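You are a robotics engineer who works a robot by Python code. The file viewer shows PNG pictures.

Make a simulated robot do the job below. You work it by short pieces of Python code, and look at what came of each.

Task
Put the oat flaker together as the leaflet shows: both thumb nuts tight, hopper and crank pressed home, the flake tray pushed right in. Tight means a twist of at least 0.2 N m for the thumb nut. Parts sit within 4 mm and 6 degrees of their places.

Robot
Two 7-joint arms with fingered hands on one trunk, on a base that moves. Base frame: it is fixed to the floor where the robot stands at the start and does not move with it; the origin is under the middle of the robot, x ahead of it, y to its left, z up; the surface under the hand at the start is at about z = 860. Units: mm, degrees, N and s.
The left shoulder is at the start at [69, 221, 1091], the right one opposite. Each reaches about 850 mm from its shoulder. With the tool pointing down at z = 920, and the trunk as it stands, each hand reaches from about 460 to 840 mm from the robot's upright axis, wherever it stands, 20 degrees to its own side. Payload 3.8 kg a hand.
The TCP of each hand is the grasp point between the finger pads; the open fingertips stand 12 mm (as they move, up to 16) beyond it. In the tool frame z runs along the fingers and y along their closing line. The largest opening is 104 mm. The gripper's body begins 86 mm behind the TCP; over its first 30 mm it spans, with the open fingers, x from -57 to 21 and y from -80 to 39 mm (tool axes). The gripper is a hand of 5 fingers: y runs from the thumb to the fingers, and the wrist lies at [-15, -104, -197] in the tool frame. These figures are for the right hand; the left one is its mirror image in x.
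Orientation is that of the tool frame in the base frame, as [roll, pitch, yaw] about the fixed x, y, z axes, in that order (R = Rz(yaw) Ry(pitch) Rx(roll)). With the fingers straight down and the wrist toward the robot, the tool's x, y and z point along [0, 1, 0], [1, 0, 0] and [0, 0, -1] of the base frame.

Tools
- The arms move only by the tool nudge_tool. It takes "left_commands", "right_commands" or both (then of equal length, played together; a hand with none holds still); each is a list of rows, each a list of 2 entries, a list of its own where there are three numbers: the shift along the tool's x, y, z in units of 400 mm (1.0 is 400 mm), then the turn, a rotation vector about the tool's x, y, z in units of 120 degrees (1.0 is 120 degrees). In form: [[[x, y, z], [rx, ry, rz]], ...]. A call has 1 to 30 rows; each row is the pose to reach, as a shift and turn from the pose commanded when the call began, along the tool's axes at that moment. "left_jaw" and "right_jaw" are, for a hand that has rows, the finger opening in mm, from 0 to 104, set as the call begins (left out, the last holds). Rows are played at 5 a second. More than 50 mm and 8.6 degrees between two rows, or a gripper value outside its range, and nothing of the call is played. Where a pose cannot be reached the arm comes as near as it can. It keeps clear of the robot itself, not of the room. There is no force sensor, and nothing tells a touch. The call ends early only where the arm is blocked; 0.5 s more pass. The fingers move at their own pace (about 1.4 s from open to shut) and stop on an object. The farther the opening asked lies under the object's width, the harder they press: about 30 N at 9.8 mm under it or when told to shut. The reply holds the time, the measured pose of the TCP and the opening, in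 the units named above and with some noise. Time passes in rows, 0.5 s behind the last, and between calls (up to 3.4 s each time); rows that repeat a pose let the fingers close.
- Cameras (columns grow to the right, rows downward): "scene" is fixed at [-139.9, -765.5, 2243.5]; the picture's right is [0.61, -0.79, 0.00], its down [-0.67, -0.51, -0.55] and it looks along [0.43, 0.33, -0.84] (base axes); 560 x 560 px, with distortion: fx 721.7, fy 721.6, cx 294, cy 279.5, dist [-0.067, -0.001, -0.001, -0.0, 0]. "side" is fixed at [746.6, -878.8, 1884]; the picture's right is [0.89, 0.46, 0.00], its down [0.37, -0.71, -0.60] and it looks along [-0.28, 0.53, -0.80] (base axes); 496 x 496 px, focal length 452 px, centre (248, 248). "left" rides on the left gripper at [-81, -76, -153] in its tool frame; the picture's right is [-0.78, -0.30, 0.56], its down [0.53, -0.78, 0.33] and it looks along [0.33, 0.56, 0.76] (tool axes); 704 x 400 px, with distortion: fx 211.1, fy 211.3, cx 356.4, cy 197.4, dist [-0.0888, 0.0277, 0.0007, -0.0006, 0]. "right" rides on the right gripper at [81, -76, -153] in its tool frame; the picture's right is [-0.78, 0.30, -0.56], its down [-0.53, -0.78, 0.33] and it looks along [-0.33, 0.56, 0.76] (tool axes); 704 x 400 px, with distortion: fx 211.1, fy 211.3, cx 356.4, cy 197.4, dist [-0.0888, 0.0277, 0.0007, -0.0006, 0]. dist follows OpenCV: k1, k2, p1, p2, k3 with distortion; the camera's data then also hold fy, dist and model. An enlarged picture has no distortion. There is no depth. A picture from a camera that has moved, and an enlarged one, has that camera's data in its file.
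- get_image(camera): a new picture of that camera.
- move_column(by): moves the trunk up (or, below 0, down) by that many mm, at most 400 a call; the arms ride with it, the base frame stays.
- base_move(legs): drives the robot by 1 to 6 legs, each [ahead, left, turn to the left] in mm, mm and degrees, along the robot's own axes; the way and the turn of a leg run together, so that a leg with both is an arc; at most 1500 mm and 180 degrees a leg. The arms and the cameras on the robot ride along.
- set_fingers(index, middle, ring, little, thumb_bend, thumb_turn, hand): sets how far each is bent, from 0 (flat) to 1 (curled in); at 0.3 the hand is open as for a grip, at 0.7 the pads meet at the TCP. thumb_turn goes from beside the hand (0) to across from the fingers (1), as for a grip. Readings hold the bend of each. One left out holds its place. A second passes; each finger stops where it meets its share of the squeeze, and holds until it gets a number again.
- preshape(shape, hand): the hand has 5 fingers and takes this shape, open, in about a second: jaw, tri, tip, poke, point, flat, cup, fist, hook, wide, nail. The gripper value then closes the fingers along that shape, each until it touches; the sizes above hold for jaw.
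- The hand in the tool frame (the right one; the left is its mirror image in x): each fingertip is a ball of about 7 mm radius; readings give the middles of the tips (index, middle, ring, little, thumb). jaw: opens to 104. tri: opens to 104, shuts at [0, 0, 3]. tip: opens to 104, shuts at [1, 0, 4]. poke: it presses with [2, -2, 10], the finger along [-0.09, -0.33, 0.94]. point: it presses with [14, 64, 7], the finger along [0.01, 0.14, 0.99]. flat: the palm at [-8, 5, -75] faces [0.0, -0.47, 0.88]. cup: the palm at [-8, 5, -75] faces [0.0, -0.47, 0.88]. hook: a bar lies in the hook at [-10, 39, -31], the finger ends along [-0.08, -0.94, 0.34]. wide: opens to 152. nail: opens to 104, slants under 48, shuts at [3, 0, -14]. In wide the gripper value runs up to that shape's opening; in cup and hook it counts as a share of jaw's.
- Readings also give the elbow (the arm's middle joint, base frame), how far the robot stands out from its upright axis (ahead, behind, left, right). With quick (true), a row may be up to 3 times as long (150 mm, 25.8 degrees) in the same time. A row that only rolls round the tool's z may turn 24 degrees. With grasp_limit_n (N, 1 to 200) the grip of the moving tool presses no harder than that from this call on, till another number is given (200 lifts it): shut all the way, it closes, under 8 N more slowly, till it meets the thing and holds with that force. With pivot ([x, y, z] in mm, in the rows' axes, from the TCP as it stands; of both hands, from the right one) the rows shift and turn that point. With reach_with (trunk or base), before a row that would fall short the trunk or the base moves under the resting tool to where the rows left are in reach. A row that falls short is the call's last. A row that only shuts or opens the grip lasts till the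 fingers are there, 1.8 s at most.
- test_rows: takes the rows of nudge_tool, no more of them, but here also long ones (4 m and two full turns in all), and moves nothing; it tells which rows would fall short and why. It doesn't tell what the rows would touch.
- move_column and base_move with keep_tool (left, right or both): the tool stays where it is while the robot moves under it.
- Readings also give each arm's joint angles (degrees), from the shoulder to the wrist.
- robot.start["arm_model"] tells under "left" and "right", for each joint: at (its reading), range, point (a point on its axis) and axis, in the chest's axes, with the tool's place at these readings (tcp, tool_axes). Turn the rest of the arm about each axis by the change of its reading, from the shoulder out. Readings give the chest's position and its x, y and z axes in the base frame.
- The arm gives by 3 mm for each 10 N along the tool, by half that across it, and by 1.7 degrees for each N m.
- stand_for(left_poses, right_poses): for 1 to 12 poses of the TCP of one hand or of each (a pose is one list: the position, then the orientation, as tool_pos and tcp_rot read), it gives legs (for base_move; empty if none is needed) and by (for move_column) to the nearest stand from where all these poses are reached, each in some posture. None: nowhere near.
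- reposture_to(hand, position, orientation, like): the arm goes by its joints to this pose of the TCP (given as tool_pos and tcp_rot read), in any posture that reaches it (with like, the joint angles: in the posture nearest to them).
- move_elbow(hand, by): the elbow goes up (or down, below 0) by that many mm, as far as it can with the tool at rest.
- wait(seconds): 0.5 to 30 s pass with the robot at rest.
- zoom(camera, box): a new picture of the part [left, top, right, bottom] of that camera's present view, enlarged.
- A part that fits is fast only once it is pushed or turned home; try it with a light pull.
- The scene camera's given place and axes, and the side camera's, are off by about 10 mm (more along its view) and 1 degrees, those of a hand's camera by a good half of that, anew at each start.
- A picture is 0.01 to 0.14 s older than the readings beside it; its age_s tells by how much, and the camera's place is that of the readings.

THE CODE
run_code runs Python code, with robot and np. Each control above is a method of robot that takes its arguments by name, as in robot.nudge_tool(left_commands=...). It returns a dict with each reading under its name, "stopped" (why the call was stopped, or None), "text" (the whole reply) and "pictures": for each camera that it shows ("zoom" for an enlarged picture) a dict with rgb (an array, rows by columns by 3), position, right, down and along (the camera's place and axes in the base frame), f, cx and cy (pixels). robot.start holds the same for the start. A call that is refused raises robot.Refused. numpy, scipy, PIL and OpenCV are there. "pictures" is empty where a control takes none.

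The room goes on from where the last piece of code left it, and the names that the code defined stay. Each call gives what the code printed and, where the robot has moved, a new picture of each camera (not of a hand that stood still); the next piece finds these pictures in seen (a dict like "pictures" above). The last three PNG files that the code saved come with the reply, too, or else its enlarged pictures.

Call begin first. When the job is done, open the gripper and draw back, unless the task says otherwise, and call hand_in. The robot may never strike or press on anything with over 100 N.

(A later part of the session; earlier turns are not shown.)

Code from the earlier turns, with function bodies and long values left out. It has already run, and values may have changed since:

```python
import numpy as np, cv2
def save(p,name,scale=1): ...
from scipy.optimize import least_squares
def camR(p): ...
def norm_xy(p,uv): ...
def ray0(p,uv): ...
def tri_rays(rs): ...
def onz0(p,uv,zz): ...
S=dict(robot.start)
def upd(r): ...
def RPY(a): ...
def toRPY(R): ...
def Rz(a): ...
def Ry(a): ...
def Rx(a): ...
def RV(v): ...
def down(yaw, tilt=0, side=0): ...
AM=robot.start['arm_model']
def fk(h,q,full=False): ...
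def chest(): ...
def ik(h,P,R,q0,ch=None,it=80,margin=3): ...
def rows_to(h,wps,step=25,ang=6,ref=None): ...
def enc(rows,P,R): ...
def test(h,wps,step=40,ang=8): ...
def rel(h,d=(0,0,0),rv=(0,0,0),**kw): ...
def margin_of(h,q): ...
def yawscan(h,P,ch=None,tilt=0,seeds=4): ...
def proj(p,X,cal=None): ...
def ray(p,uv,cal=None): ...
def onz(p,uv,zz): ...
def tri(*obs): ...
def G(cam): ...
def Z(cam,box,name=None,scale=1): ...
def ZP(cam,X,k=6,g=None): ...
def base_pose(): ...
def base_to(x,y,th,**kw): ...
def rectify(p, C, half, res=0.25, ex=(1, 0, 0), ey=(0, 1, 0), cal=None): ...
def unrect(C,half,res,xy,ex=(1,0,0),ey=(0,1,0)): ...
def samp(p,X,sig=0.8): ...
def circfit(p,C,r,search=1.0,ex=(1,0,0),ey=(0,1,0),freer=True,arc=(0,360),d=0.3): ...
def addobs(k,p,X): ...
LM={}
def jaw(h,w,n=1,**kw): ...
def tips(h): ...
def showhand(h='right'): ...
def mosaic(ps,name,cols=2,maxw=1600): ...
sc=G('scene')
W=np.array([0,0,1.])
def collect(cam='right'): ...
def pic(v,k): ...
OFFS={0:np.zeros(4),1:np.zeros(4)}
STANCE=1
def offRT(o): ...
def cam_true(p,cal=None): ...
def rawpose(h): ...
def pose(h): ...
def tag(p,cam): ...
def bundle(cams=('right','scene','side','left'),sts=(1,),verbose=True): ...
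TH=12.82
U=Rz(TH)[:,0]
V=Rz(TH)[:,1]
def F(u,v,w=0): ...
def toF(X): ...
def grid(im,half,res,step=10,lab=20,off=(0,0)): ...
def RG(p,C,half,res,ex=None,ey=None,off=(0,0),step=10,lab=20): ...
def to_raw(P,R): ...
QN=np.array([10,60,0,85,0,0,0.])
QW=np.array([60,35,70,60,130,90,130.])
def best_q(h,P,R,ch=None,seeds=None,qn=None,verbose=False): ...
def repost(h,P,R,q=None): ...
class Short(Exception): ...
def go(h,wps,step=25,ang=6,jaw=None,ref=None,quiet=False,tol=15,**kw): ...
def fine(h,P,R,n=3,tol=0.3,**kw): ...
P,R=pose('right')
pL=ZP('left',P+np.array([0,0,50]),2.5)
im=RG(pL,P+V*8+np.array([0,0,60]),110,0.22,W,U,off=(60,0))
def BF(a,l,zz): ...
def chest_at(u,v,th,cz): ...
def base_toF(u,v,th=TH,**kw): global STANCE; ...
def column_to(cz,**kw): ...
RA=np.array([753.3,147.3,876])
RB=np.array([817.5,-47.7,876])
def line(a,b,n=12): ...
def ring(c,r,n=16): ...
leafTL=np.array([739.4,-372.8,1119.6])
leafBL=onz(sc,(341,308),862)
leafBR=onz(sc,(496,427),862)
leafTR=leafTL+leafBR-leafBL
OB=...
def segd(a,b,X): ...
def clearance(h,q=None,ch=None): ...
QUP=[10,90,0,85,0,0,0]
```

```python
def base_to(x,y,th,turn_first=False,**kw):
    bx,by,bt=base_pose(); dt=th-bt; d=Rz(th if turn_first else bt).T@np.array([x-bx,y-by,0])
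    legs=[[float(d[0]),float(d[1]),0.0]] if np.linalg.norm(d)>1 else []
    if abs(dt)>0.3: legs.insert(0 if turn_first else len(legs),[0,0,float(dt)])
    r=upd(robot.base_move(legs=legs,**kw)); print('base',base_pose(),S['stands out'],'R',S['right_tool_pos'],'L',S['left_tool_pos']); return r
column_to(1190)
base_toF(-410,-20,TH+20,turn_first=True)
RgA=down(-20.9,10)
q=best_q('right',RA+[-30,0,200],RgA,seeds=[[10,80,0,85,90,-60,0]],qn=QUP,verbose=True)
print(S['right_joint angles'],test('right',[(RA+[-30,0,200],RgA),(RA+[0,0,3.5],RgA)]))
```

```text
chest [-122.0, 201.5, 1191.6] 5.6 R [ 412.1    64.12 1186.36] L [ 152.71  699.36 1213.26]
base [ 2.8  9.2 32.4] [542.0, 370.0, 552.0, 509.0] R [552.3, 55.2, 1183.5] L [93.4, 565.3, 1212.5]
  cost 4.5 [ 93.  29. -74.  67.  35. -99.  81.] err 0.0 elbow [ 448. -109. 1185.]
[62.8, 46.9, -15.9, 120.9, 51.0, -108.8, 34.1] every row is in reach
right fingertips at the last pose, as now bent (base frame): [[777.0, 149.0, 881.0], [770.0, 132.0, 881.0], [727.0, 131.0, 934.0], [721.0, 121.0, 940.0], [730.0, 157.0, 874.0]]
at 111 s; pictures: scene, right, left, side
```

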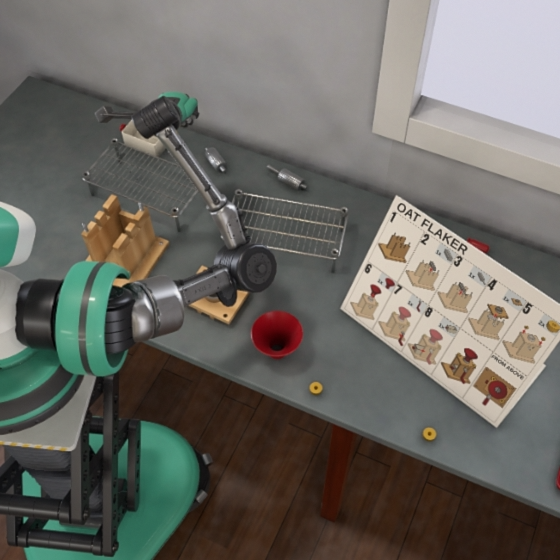

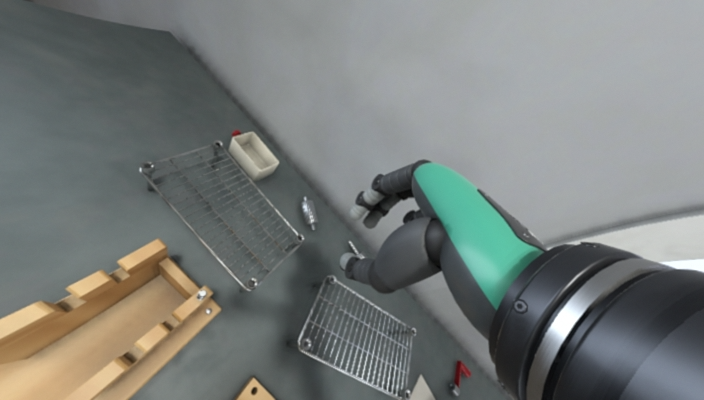

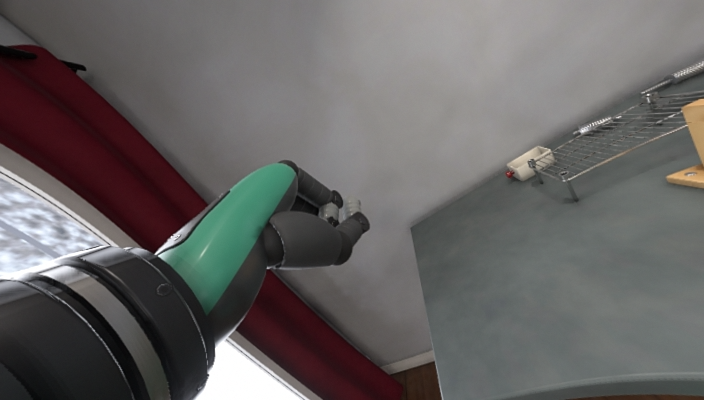

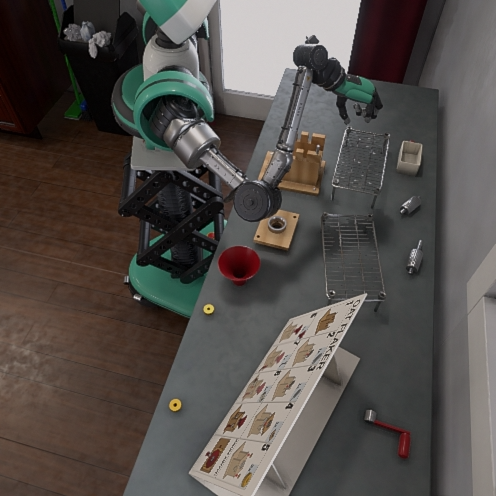

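```python
def basis(ax):
    ax=np.array(ax,float); ax/=np.linalg.norm(ax); a=np.cross(ax,[0,0,1.]) if abs(ax[2])<0.9 else np.cross(ax,[0,1.,0]); a/=np.linalg.norm(a); return ax,a,np.cross(ax,a)
def circ(c,ax,r,n=48):
    ax,a,b=basis(ax); t=np.linspace(0,2*np.pi,n+1); return np.array(c,float)+r*(np.cos(t)[:,None]*a+np.sin(t)[:,None]*b)
def cyl(p,c,ax,s0,s1,r,ends=(1,1)):
    ax,_,_=basis(ax); c=np.array(c,float); o,_=cam_true(p); w=o-c; w-=ax*(w@ax); D=np.linalg.norm(w); w/=D; n=np.cross(ax,w); ca=min(r/D,1); sa=np.sqrt(1-ca*ca)
    L=[np.array([c+ax*s0+r*(ca*w+sg*sa*n),c+ax*s1+r*(ca*w+sg*sa*n)]) for sg in(1,-1)]
    return L+[circ(c+ax*s,ax,r) for s,e in zip((s0,s1),ends) if e]
def draw(p,polys,col=(0,255,0),im=None,scale=1,dots=True):
    if im is None:
        im=np.asarray(p['rgb']).astype(np.uint8).copy()
        if scale!=1: im=cv2.resize(im,None,fx=scale,fy=scale,interpolation=cv2.INTER_CUBIC)
    for P in polys:
        P=np.array(P,float).reshape(-1,3)
        if len(P)==1:
            uv=proj(p,P)[0]*scale-0.5; cv2.drawMarker(im,(int(round(uv[0])),int(round(uv[1]))),col,cv2.MARKER_CROSS,9,1); continue
        if len(P)<12: P=np.concatenate([np.linspace(P[i],P[i+1],max(3,int(np.linalg.norm(P[i+1]-P[i])/2))) for i in range(len(P)-1)])
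        uv=proj(p,P)*scale-0.5
        for a in uv:
            if abs(a).max()<5000: cv2.circle(im,(int(a[0]*8),int(a[1]*8)),8,col,-1,cv2.LINE_AA,3)
    return im
def roller_model(p,c,ax,long=False):
    return cyl(p,c,ax,-31.8,31.8,16)+cyl(p,c,ax,-46.3,-31.8,5,(1,0))+cyl(p,c,ax,31.8,74.2 if long else 46.3,5,(0,1))
def hd(a): return Rz(a)[:,0]
go('right',[(RA+[-60,0,220],RgA),(RA+[-10,0,100],RgA)],jaw=50)
print(clearance('right')); showhand()
p=ZP('right',RA,4); 
pr=ZP('right',LM['rk1NR']+U*120,4)
mosaic([draw(p,roller_model(p,RA,hd(69.1)),scale=1.5),RG(p,RA,60,0.2,(1,0,0),(0,1,0))],'a.png',1)
```

```text
right at [744.08 148.64 976.36] err [0.78 1.34 0.36] [0.16 0.15 0.08] open 49.7 q [ 72.  22. -51.  61.  10. -93.  74.]
{'flaker': (88, 'fore'), 'wall': (104, 'cam')}
tri 49.7 [0.51, 0.51, 0.95, 0.96, 0.51, 1.0] [[9.0, 31.7, 3.7], [-8.8, 31.6, 4.3], [-25.7, -6.5, -55.2], [-35.0, -8.3, -62.3], [0.1, -33.4, 2.8]]
at 114 s; pictures: scene, right, side, a.png
```

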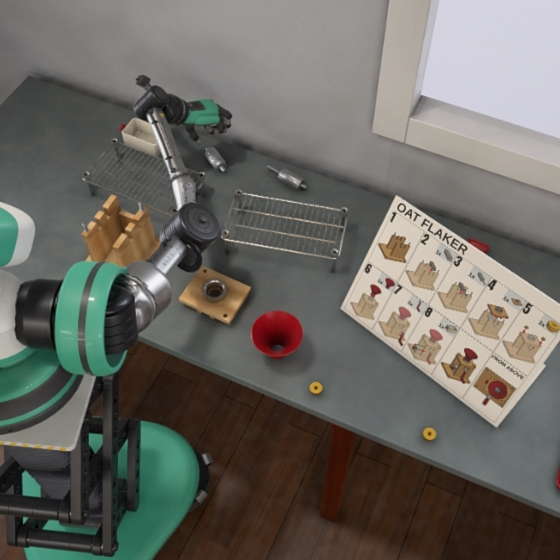

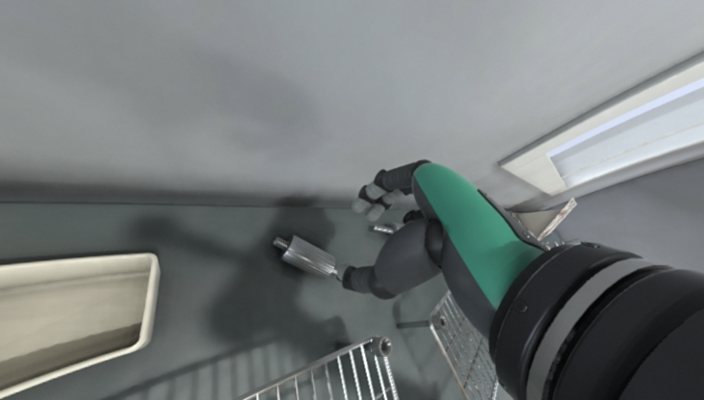

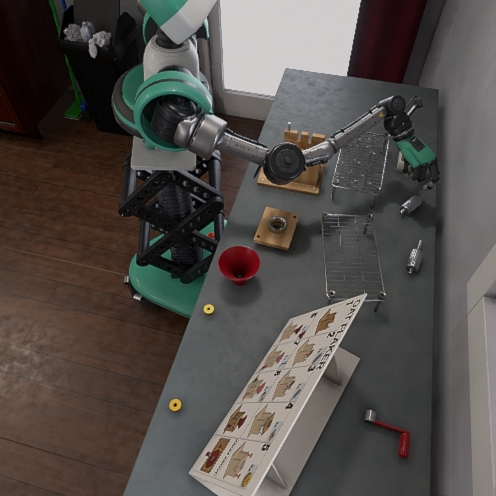

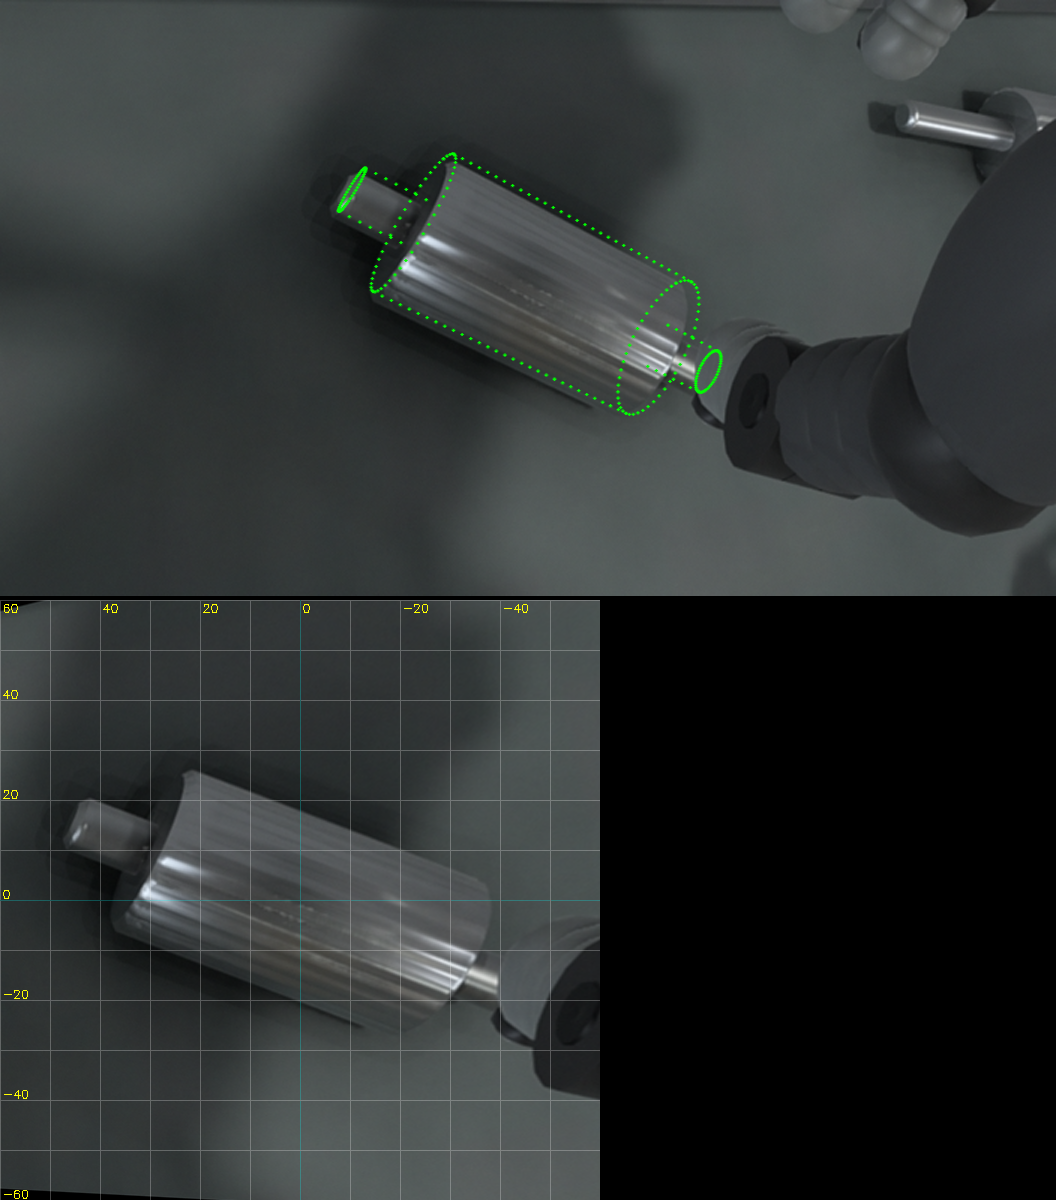

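```python
RA2=RA+[-1,1.3,0]; RgA=down(-20.9,7); inA=np.array([-3,-0.5,2.5])
Pg=RA2-RgA@inA
go('right',(Pg+[0,0,35],RgA),jaw=45,step=15); print(clearance('right'))
go('right',(Pg+[0,0,3],RgA),step=8); fine('right',Pg,RgA); print(clearance('right')); showhand()
p=ZP('right',RA,3); p2=ZP('side',RA,6)
P,R=pose('right'); T=[[P+R@t] for t in tips('right')]
mosaic([draw(p,roller_model(p,RA2,hd(69.1))+T),draw(p2,T)],'a.png',2)
```

```text
right at [754.08 152.12 913.26] err [ 0.53  0.78 -0.28] [-0.07 -0.19 -0.42] open 45.0 q [ 70.  18. -50.  51.   9. -85.  76.]
{'flaker': (65, 'fore'), 'rack1': (69, 'flange'), 'rack2': (118, 'fore'), 'wall': (86, 'cam')}
right at [752.68 151.92 882.16] err [-0.87  0.59  0.62] [-0.16 -0.15  0.18] open 45.0 q [ 68.  17. -51.  48.   8. -81.  77.]
right fine [752.48 150.02 878.06] err [-1.07 -1.31 -0.48] [-0.11 -0.28 -0.42] open 45.0
{'flaker': (53, 'fore'), 'rack1': (38, 'flange'), 'rack2': (104, 'fore'), 'table': (106, 'flange'), 'wall': (87, 'cam')}
tri 45.0 [0.52, 0.53, 0.95, 0.96, 0.53, 1.0] [[7.7, 29.9, 3.4], [-8.5, 29.7, 4.3], [-25.7, -6.5, -55.2], [-37.5, -7.9, -61.0], [0.2, -30.1, 2.6]]
at 119 s; pictures: scene, right, side, a.png
```

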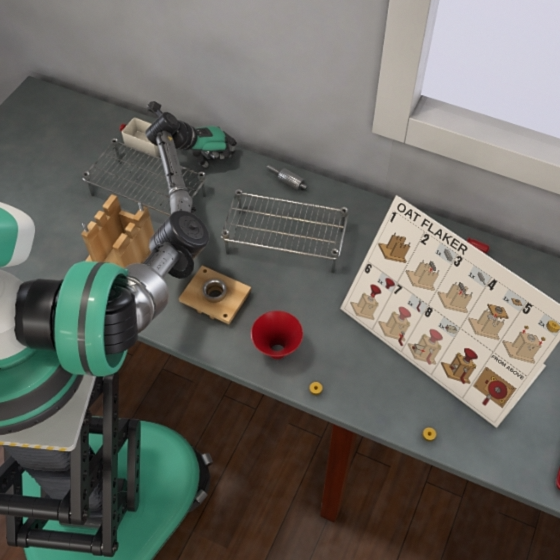

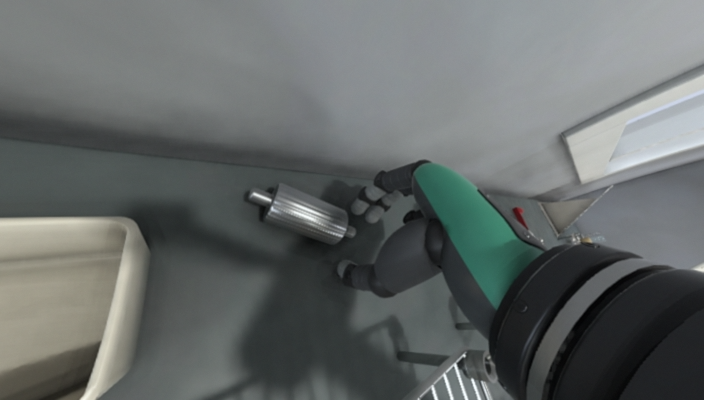

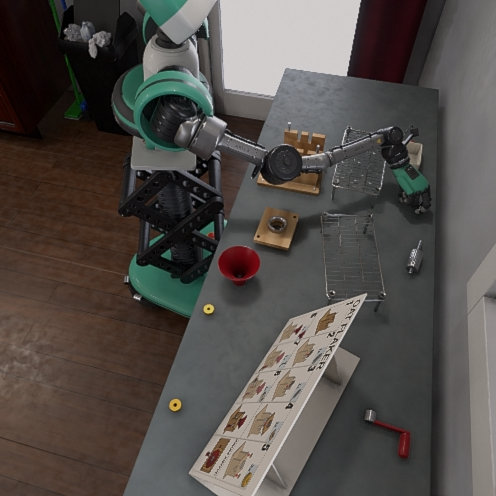

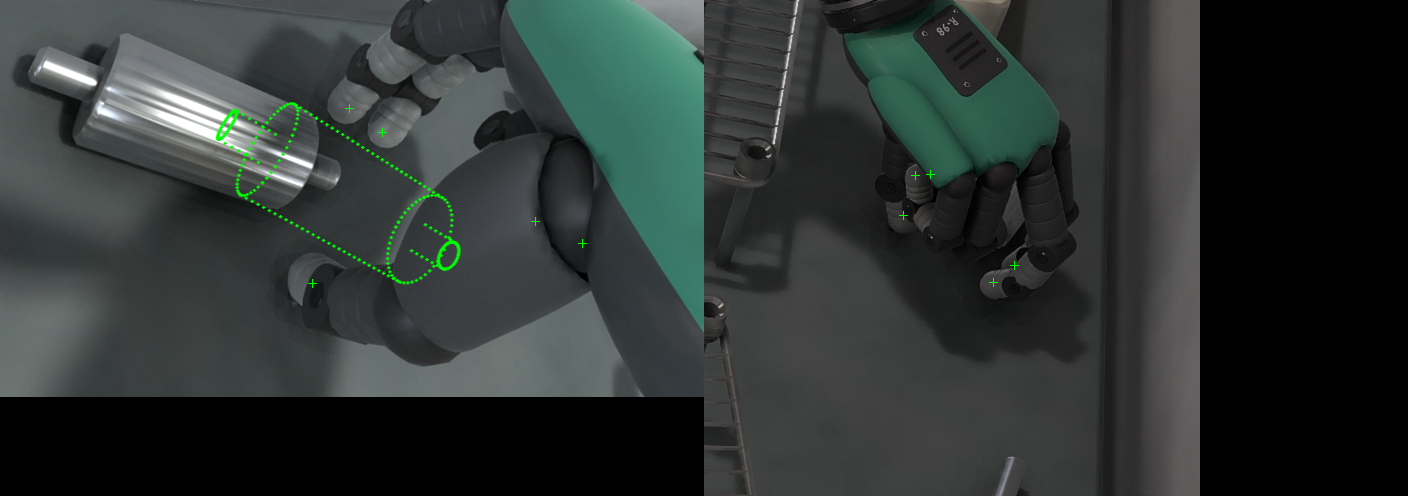

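```python
p0=ZP('right',RA+hd(69.1)*55,3)
go('right',(Pg+[0,0,60],RgA),step=12)
C0=RA+hd(69.1)*55
p=ZP('right',C0,3); p2=ZP('side',C0,6); p3=ZP('scene',C0,6)
mosaic([RG(x,(775,200,876),70,0.25,(1,0,0),(0,1,0),off=(775,200)) for x in (p0,p,p2,p3)],'a.png',2)
```

```text
right at [753.58 151.52 938.66] err [0.03 0.18 0.12] [ 0.32 -0.01  0.08] open 45.0 q [ 71.  19. -48.  53.   9. -87.  73.]
at 120 s; pictures: scene, right, side, a.png
```

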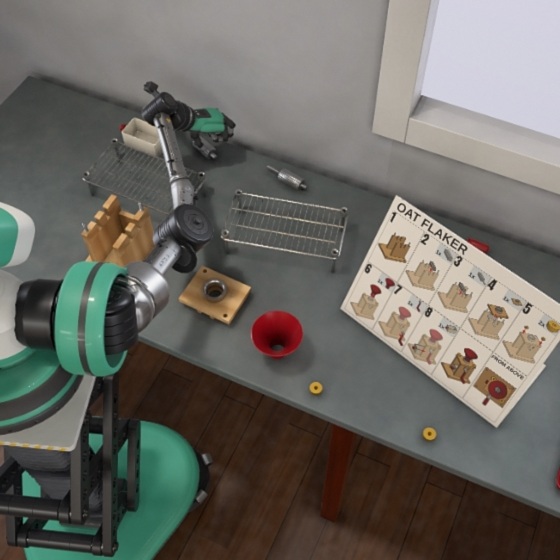

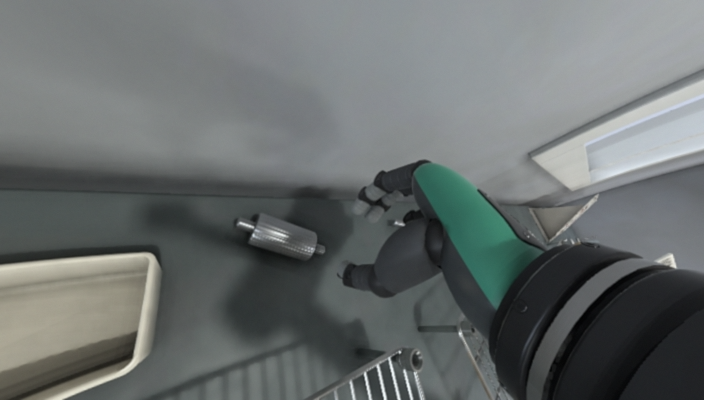

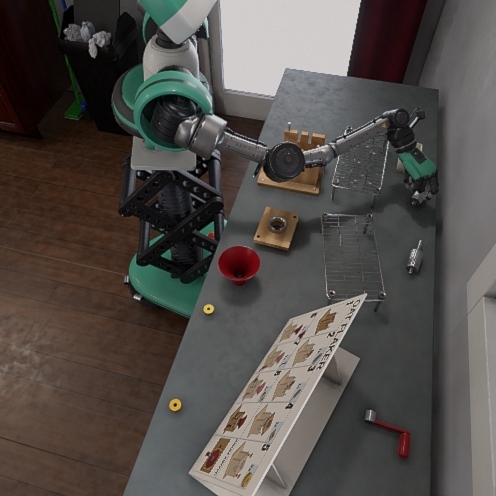

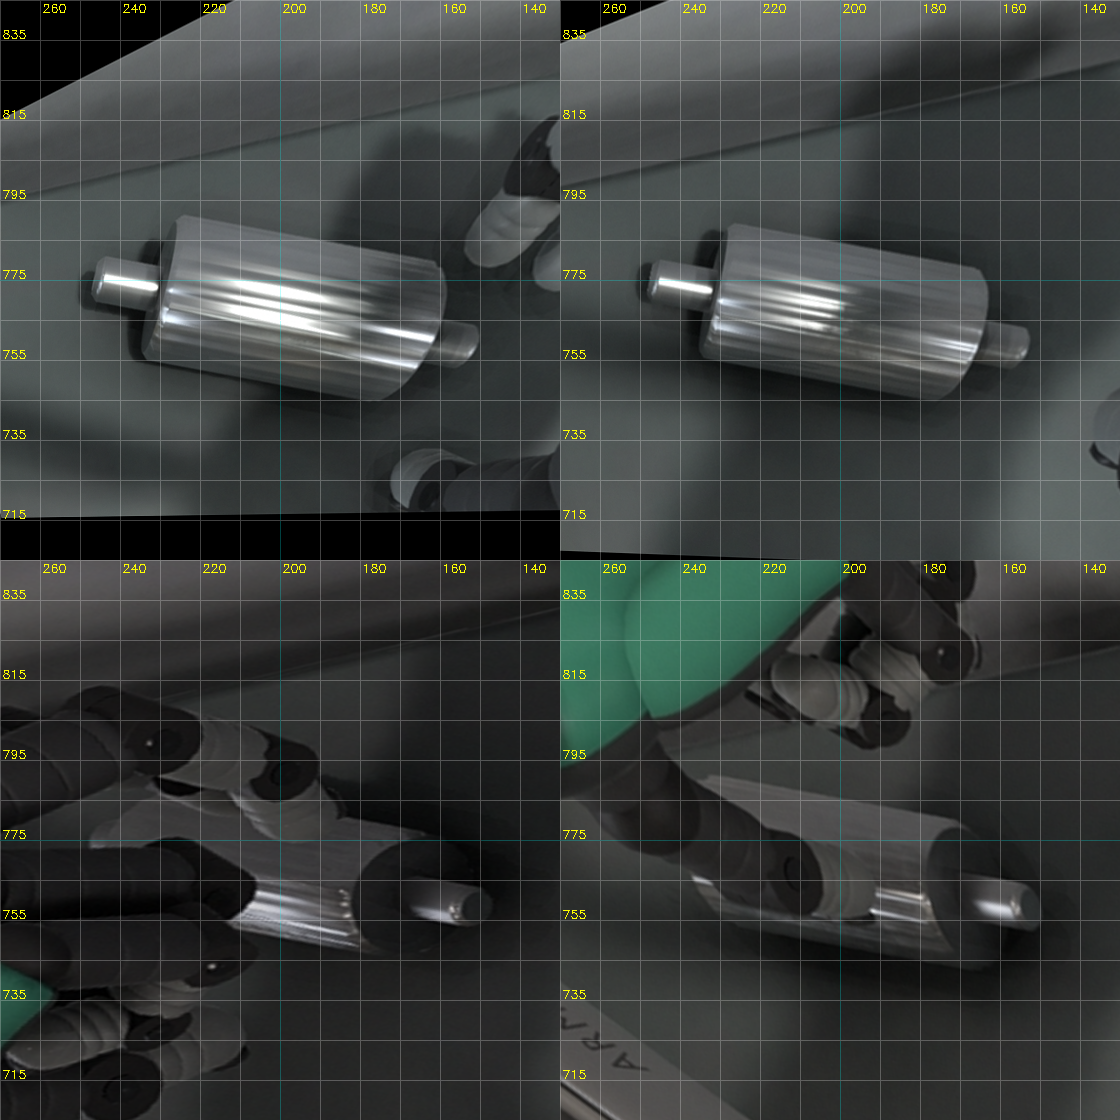

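```python
RA2=np.array([766.8,200.7,876.]); RgA=down(-10,15); inA=np.array([-3,-0.5,3.5])
Pg=RA2-RgA@inA
print(toF(RA2),test('right',[(Pg+[0,0,60],RgA),(Pg,RgA)]))
o=best_q('right',Pg,RgA,seeds=[S['right_joint angles']],qn=S['right_joint angles'],verbose=True); print(clearance('right',o[1]))
g=G('right'); p=ZP('right',F(420,0,860),2.5); p2=ZP('side',F(420,-150,860),6)
mosaic([RG(p,F(420,0,860),50,0.2,off=(420,0)),RG(p2,F(420,-150,860),50,0.2,off=(420,-150))],'a.png',2)
```

```text
[374.7   -6.69 876.  ] every row is in reach
right fingertips at the last pose, as now bent (base frame): [[796.0, 206.0, 884.0], [793.0, 189.0, 884.0], [740.0, 182.0, 931.0], [736.0, 170.0, 937.0], [737.0, 207.0, 869.0]]
  cost 0.1 [ 70.  11. -56.  39.   3. -68.  76.] err 0.0 elbow [ 403.  -37. 1077.]
{'flaker': (25, 'fore'), 'rack1': (30, 'flange'), 'table': (94, 'flange'), 'wall': (102, 'cam')}
at 120 s; pictures: scene, side, a.png
```

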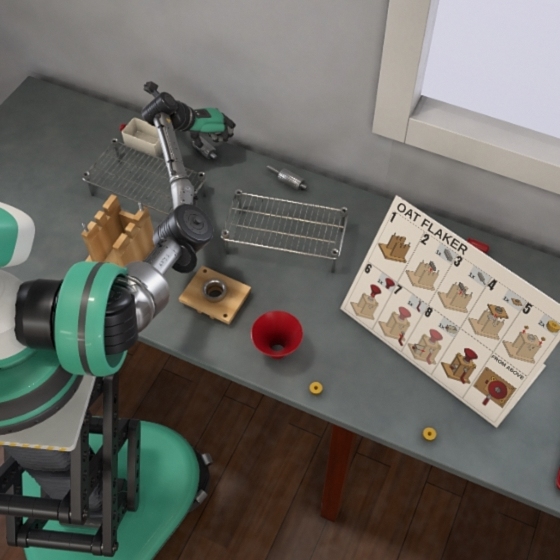

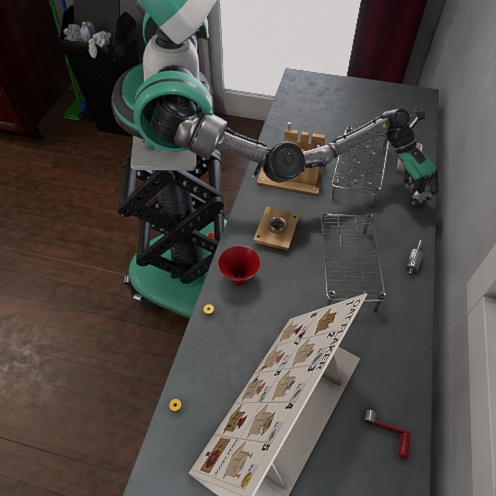

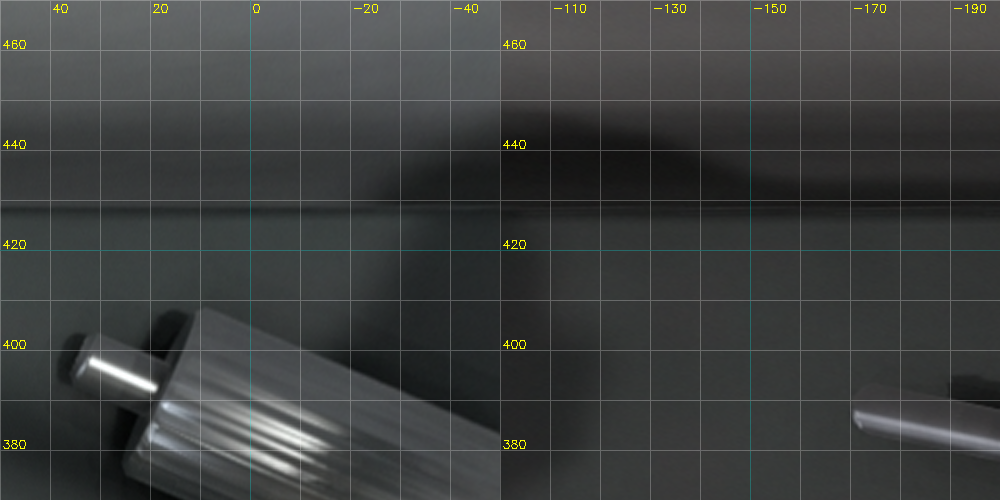

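```python
go('right',(Pg+[-5,0,50],RgA),jaw=44,step=15)
r=upd(robot.move_elbow(hand='right',by=25)); print(S['right_elbow'],S['right_joint angles'],clearance('right'))
go('right',(Pg+[0,0,25],RgA),step=8); print(clearance('right'))
p=ZP('right',RA2,3)
go('right',(Pg,RgA),step=6); print(clearance('right')); showhand()
p1=ZP('right',RA2,3); p2=ZP('side',RA2+[0,0,20],6)
mosaic([draw(p,roller_model(p,RA2,hd(80))),draw(p1,roller_model(p1,RA2,hd(80))),p2],'a.png',2)
```

```text
right at [762.59 204.4  930.16] err [0.69 0.67 0.65] [-0.38  0.17  0.18] open 44.8 q [ 72.  14. -55.  47.   5. -75.  72.]
[421.9, -57.6, 1108.2] [78.0, 17.1, -69.5, 47.8, 17.0, -74.4, 77.8] {'flaker': (63, 'fore'), 'rack1': (73, 'flange'), 'wall': (107, 'cam')}
right at [766.59 206.29 903.46] err [-0.31  2.56 -1.05] [-0.02 -0.1   0.08] open 44.8 q [ 76.  15. -70.  43.  15. -70.  79.]
{'flaker': (49, 'fore'), 'rack1': (51, 'flange'), 'wall': (103, 'cam')}
right at [766.19 202.79 880.26] err [-0.72 -0.94  0.75] [0.23 0.16 0.08] open 44.8 q [ 75.  14. -70.  40.  14. -68.  80.]
{'flaker': (38, 'fore'), 'rack1': (31, 'flange'), 'table': (97, 'flange'), 'wall': (103, 'cam')}
tri 44.8 [0.52, 0.53, 0.95, 0.96, 0.53, 1.0] [[7.7, 29.9, 3.4], [-9.9, 28.9, 4.3], [-25.7, -6.5, -55.2], [-37.5, -7.9, -61.0], [0.2, -30.1, 2.6]]
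at 125 s; pictures: scene, right, side, a.png
```

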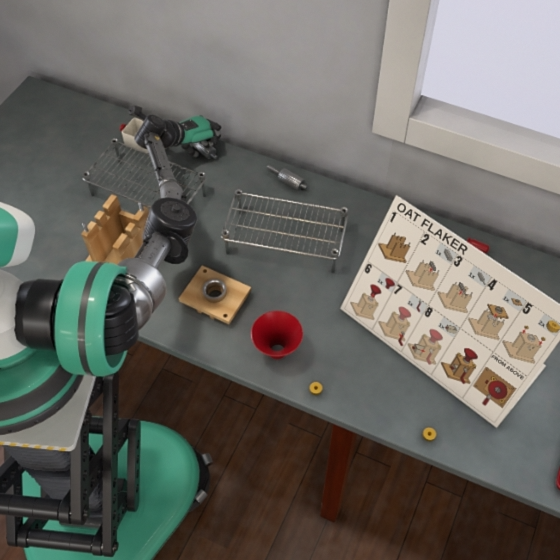

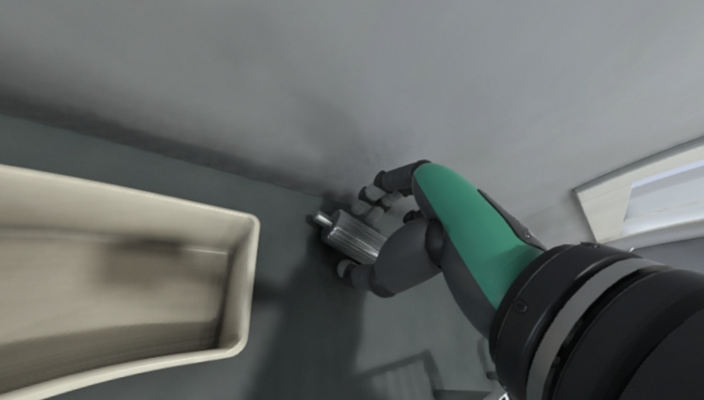

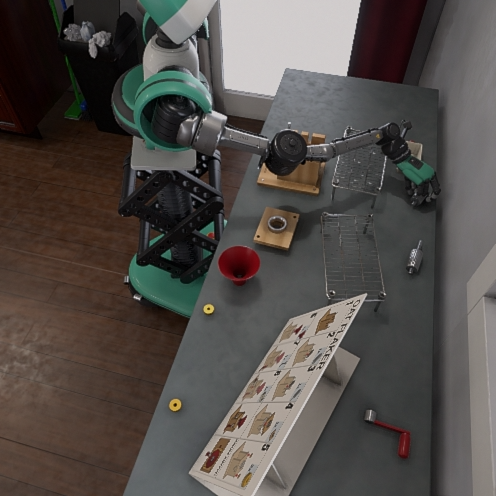

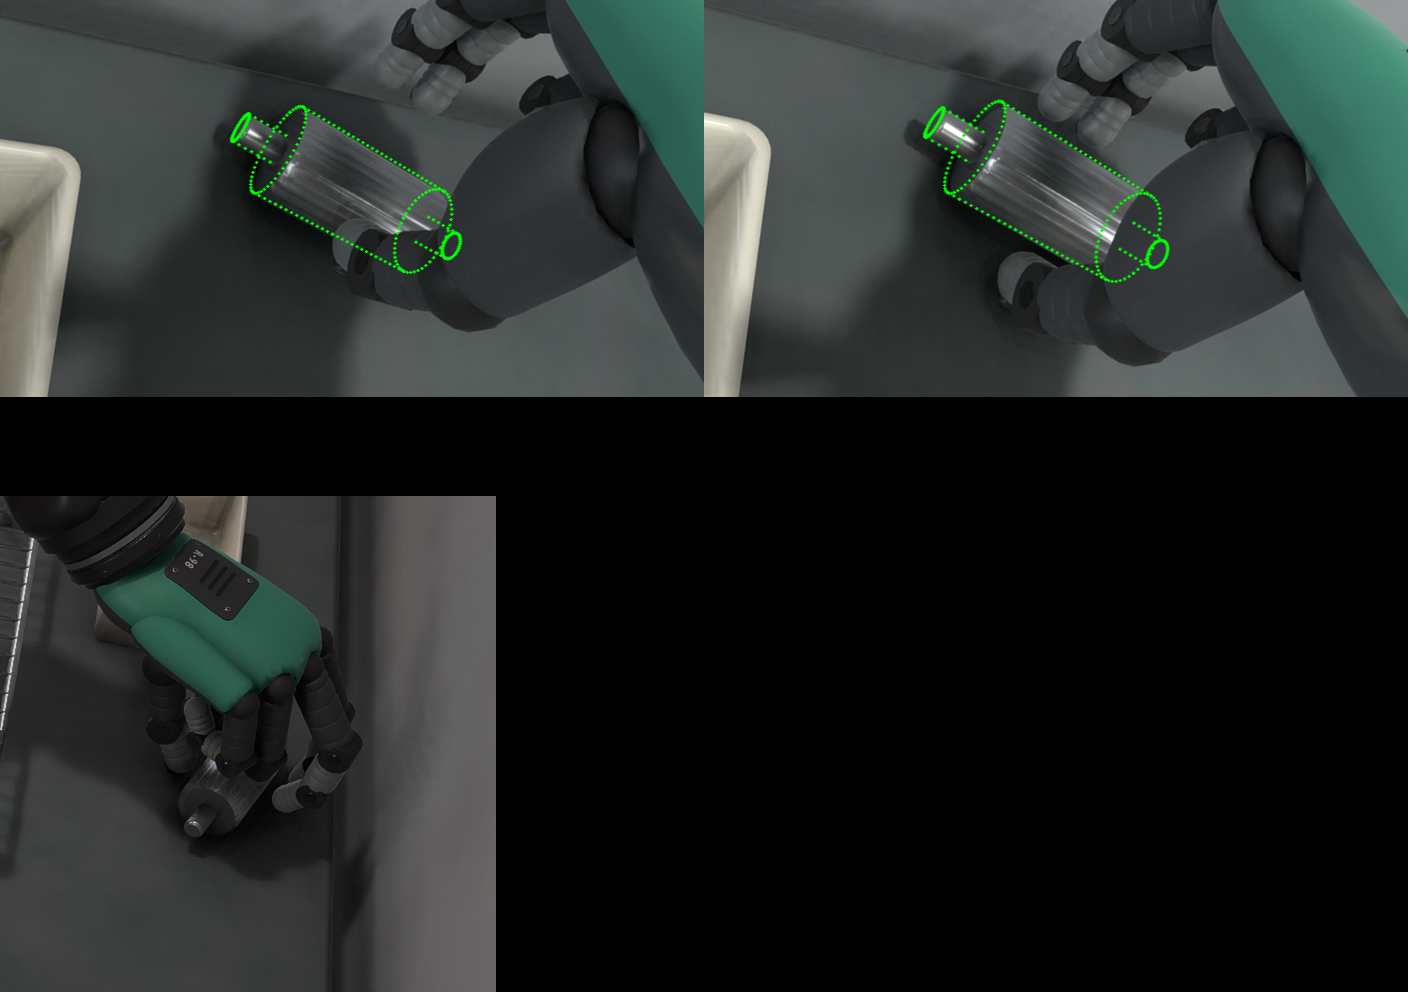

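```python
rel('right',(0.5,0.5,-1.3))
jaw('right',0,grasp_limit_n=20); showhand()
upd(robot.wait(seconds=0.5)); showhand()
rel('right',(-3,0,25),step=6); showhand()
def inhand(h,c,ax):
    P,R=pose(h); return P+R@np.array(c,float),R@np.array(ax,float)
c,ax=inhand('right',(-3,-0.5,3),(1,0,0))
p1=ZP('right',c,4); p2=ZP('side',c,6)
mosaic([draw(p1,roller_model(p1,c,ax)),draw(p2,roller_model(p2,c,ax))],'a.png',2)
```

```text
right at [766.29 203.19 880.06] err [-0.4 -0.1  1.1] [ 0.1  -0.02 -0.1 ] open 44.8 q [ 75.  14. -70.  40.  14. -68.  80.]
tri 24.5 [0.61, 0.61, 1.0, 1.0, 0.59, 1.0] [[9.2, 19.0, 3.9], [-7.5, 19.2, 3.6], [-25.4, -7.4, -62.9], [-35.9, -7.4, -68.1], [-0.2, -21.6, 3.0]]
tri 24.1 [0.61, 0.61, 1.0, 1.0, 0.59, 1.0] [[9.2, 19.0, 3.9], [-7.5, 19.2, 3.6], [-24.6, -6.1, -65.2], [-37.6, -7.0, -69.7], [-0.2, -21.6, 3.0]]
right at [763.69 201.7  903.96] err [-1.7  -0.49  0.6 ] [0. 0. 0.] open 24.0 q [ 76.  16. -68.  45.  15. -72.  79.]
tri 24.0 [0.61, 0.61, 1.0, 1.0, 0.59, 1.0] [[9.2, 19.0, 3.9], [-7.5, 19.2, 3.6], [-25.5, -3.4, -65.8], [-36.9, -6.2, -71.2], [-0.2, -21.6, 3.0]]
at 130 s; pictures: scene, right, side, a.png
```

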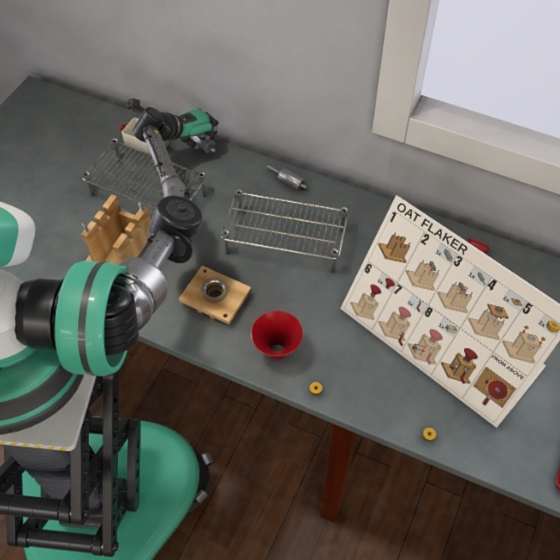

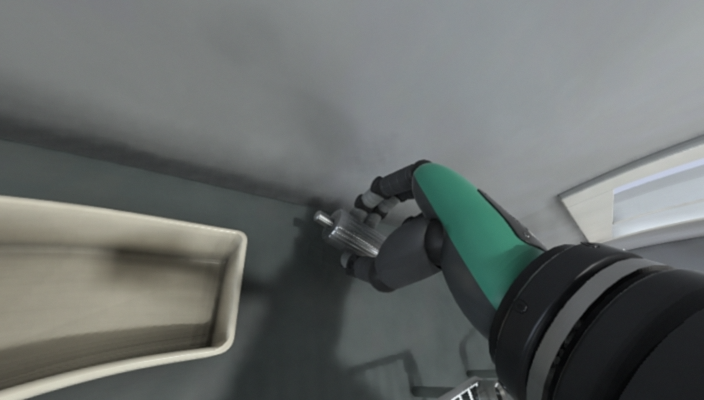

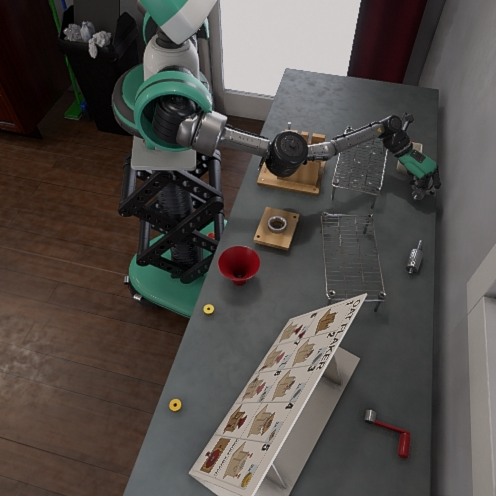

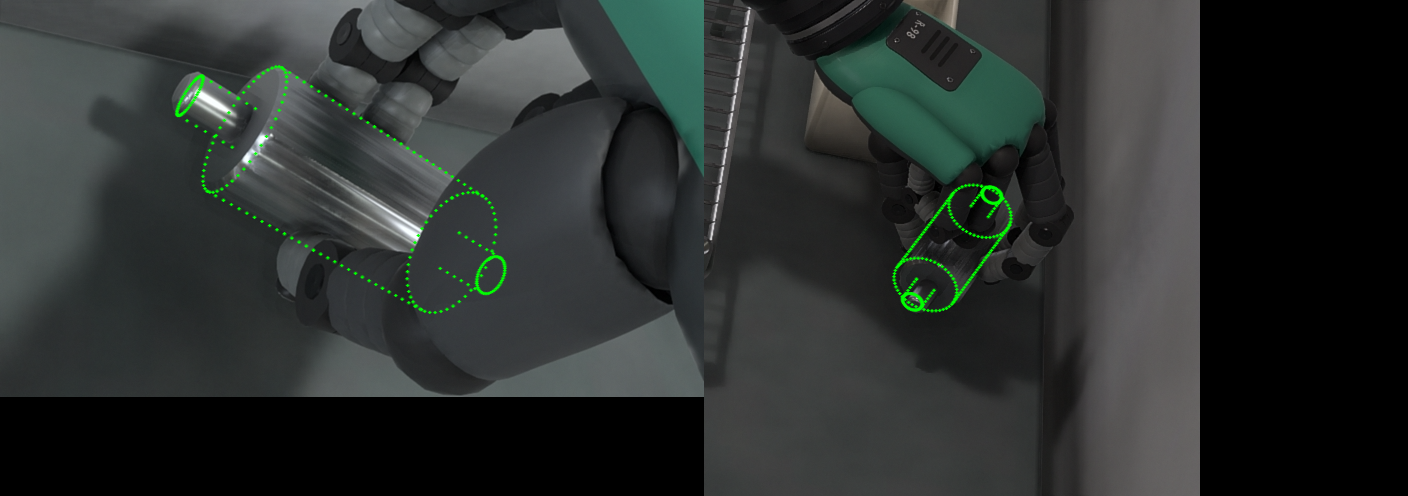

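```python
P,R=pose('right')
go('right',[(P+[-30,0,130],R),(F(200,-60,1130),down(TH+10,10))],step=20); print(clearance('right'))
column_to(1304)
base_toF(-492,192,TH)
showhand(); print(toF(pose('right')[0]),S['right_joint angles'])
```

```text
right at [ 609.5   111.72 1131.46] err [1.21 1.76 1.46] [-0.21  0.24 -0.04] open 22.9 q [ 80.  54. -50. 110.  50. -92.  52.]
{}
chest [-13.9, -3.1, 1303.5] 1.2 R [ 609.5   111.32 1239.56] L [  96.64  568.97 1320.56]
base [-120.4  199.2   12.8] [612.0, 382.0, 555.0, 485.0] R [479.6, 92.2, 1241.0] L [147.4, 695.1, 1321.5]
tri 23.0 [0.6, 0.61, 1.0, 1.0, 0.59, 1.0] [[9.4, 19.3, 4.7], [-9.3, 18.6, 2.8], [-25.5, -3.4, -65.8], [-36.9, -6.2, -71.2], [1.7, -21.7, 2.7]]
[  72.87  -47.97 1240.86] [63.1, 42.4, -34.1, 105.7, 37.6, -97.0, 41.7]
at 139 s; pictures: scene, right, left, side
```

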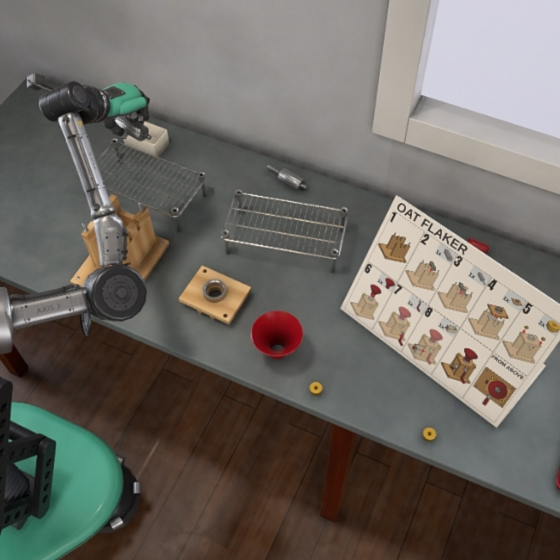

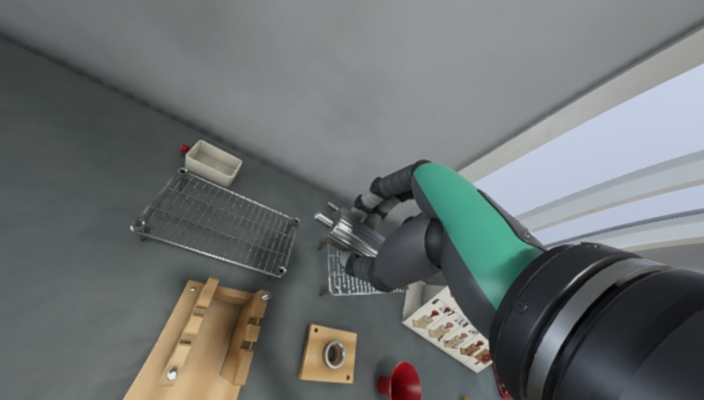

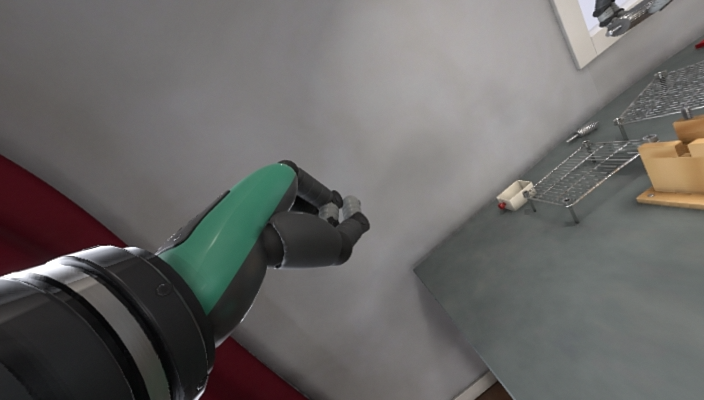

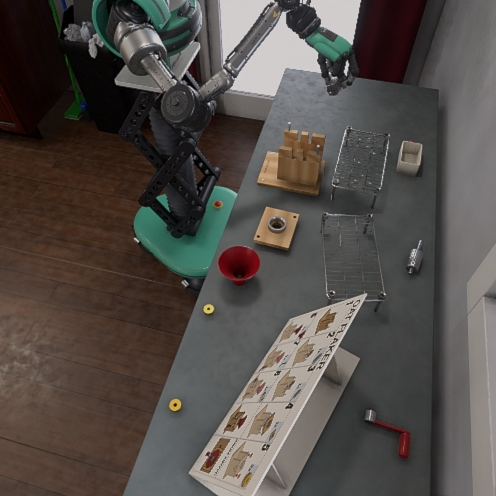

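```python
MOUNT={}
for h in('left','right'):
    g=G(h); P,R=pose(h); o,Rc=cam_true(g); MOUNT[h]=(R.T@(o-P),R.T@Rc); print(h,MOUNT[h][0])
def look(h,Cp,X,px=(0.45,-0.2),pw=0.3,qn=None,seeds=None,verbose=True):
    c,C=chest(); A,t=offRT(OFFS[STANCE]); rg=np.array(AM[h]['range']); qn=QN if qn is None else np.array(qn,float); m0,mR=MOUNT[h]
    def wp(q):
        p,r=fk(h,q); return A@(C@p+c)+t,A@C@r
    def res(q):
        P,R=wp(q); o=P+R@m0; y=(R@mR).T@(X-o); n=y[:2]/max(y[2],1e-3*np.linalg.norm(y)+1) ; m=np.minimum(q-rg[:,0],rg[:,1]-q)
        return np.r_[(o-Cp)/4,(n-px)/pw*2,(q-qn)/QW,np.maximum(0,25-m)/8,max(0,Cp[2]-90-P[2])/10]
    out=[]
    for s in seeds or [S[h+'_joint angles'],[40,40,-40,95,60,-50,0],[42,51,-48,105,-51,37,114]]:
        o=least_squares(res,np.clip(s,rg[:,0]+1,rg[:,1]-1),bounds=(rg[:,0],rg[:,1]),max_nfev=80,x_scale=30); out.append((o.cost,o.x,o.fun))
    out.sort(key=lambda a:a[0])
    for cst,q,f in out:
        P,R=wp(q)
        if verbose: print('cost %.1f'%cst,np.round(q),'TCP F',np.round(toF(P)),'toolz',np.round(Rz(TH).T@R[:,2],2),'tooly',np.round(Rz(TH).T@R[:,1],2),'px',np.round(f[3:5]*pw/2+px,2),clearance(h,q))
    q=out[0][1]; return (*wp(q),q)
Lp=look('left',F(10,290,1080),F(0,0,1010))
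print(S['left_joint angles'])
```

```text
left [ -83.94  -78.1  -153.4 ]
right [  85.95  -79.17 -157.67]
cost 1.0 [ 38.  36. -51. 100. -62.  58. -40.] TCP F [ -78.  122. 1105.] toolz [ 0.15 -0.94  0.3 ] tooly [-0.48 -0.33 -0.81] px [ 0.44 -0.21] {}
cost 1.0 [ 38.  36. -51. 100. -62.  58. -40.] TCP F [ -78.  122. 1105.] toolz [ 0.15 -0.94  0.3 ] tooly [-0.48 -0.33 -0.81] px [ 0.44 -0.21] {}
cost 3.3 [ 56.   2. -27.  27. 105. -67. -77.] TCP F [105. 152. 989.] toolz [-0.08 -0.69 -0.72] tooly [ 0.41 -0.68  0.61] px [ 0.54 -0.24] {'rack1': (112, 'flange')}
[45.8, 142.8, -52.8, 123.3, 30.6, 30.7, 84.4]
at 139 s; pictures: none, as the robot has not moved
```

```python
Lp=look('left',F(10,360,1085),F(0,0,1010),seeds=[[38,36,-51,100,-62,58,-40]])
Lp0=(Lp[0]+V*200+W*100-U*50,Lp[1])
q0=best_q('left',*Lp0,seeds=[Lp[2]],verbose=True)[1]
repost('left',*Lp0,q=q0)
go('left',Lp[:2])
Rp=down(TH,0); inA=np.array([-2.5,-0.8,3.0])
go('right',(F(16.3,0,1060)-Rp@inA,Rp),step=20)
print(clearance('right'),clearance('left')); showhand()
def shots(X,cams=('right','left','side','scene'),k=None):
    k=k or {}
    return {c:ZP(c,X,k.get(c,{'right':2.5,'left':4}.get(c,6))) for c in cams}
def flaker_model(p):
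    L=[]
    for v0,v1 in((33,47),(-47,-33)):
        for a,b in((-61,-21.7),(-10.9,10.9),(21.7,61)):
            L.append([F(a,v0,1000),F(b,v0,1000),F(b,v1,1000),F(a,v1,1000),F(a,v0,1000)])
    for s in('studFL','studBR'): L.append(circ(LM[s],W,3,16))
    return L
sh=shots(F(10,0,1035))
c,ax=inhand('right',inA,(1,0,0))
mosaic([draw(p,flaker_model(p),(255,255,0),draw(p,roller_model(p,c,ax))) for p in sh.values()],'a.png')
```

```text
cost 0.8 [ 34.  43. -43. 102. -54.  64. -37.] TCP F [ -68.  190. 1125.] toolz [ 0.21 -0.93  0.3 ] tooly [-0.56 -0.37 -0.74] px [ 0.44 -0.21] {}
  cost 0.6 [  9.  66.  -2. 107. -34.  86. -38.] err 0.0 elbow [-173.  688. 1189.]
left at [ 197.46  478.57 1224.46] [13.9, 78.0, -14.4, 107.2, -23.4, 81.0, -47.9] elbow [-180.7, 702.4, 1241.0]
left at [ 292.77  293.67 1124.76] err [ 1.36 -0.27  0.23] [ 0.29 -0.05 -0.32] open 0.0 q [ 33.  43. -41. 102. -55.  65. -37.]
right at [ 414.94  130.52 1063.76] err [-1.14  0.2   0.76] [ 0.12 -0.08  0.06] open 22.8 q [ 41.  46. -38. 114.  36. -86.  44.]
{} {}
tri 22.8 [0.6, 0.61, 1.0, 1.0, 0.59, 1.0] [[9.7, 19.2, 5.0], [-9.2, 19.6, 3.5], [-25.5, -3.4, -65.8], [-36.9, -6.2, -71.2], [0.0, -21.8, 3.5]]
at 147 s; pictures: scene, right, left, side, a.png
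```

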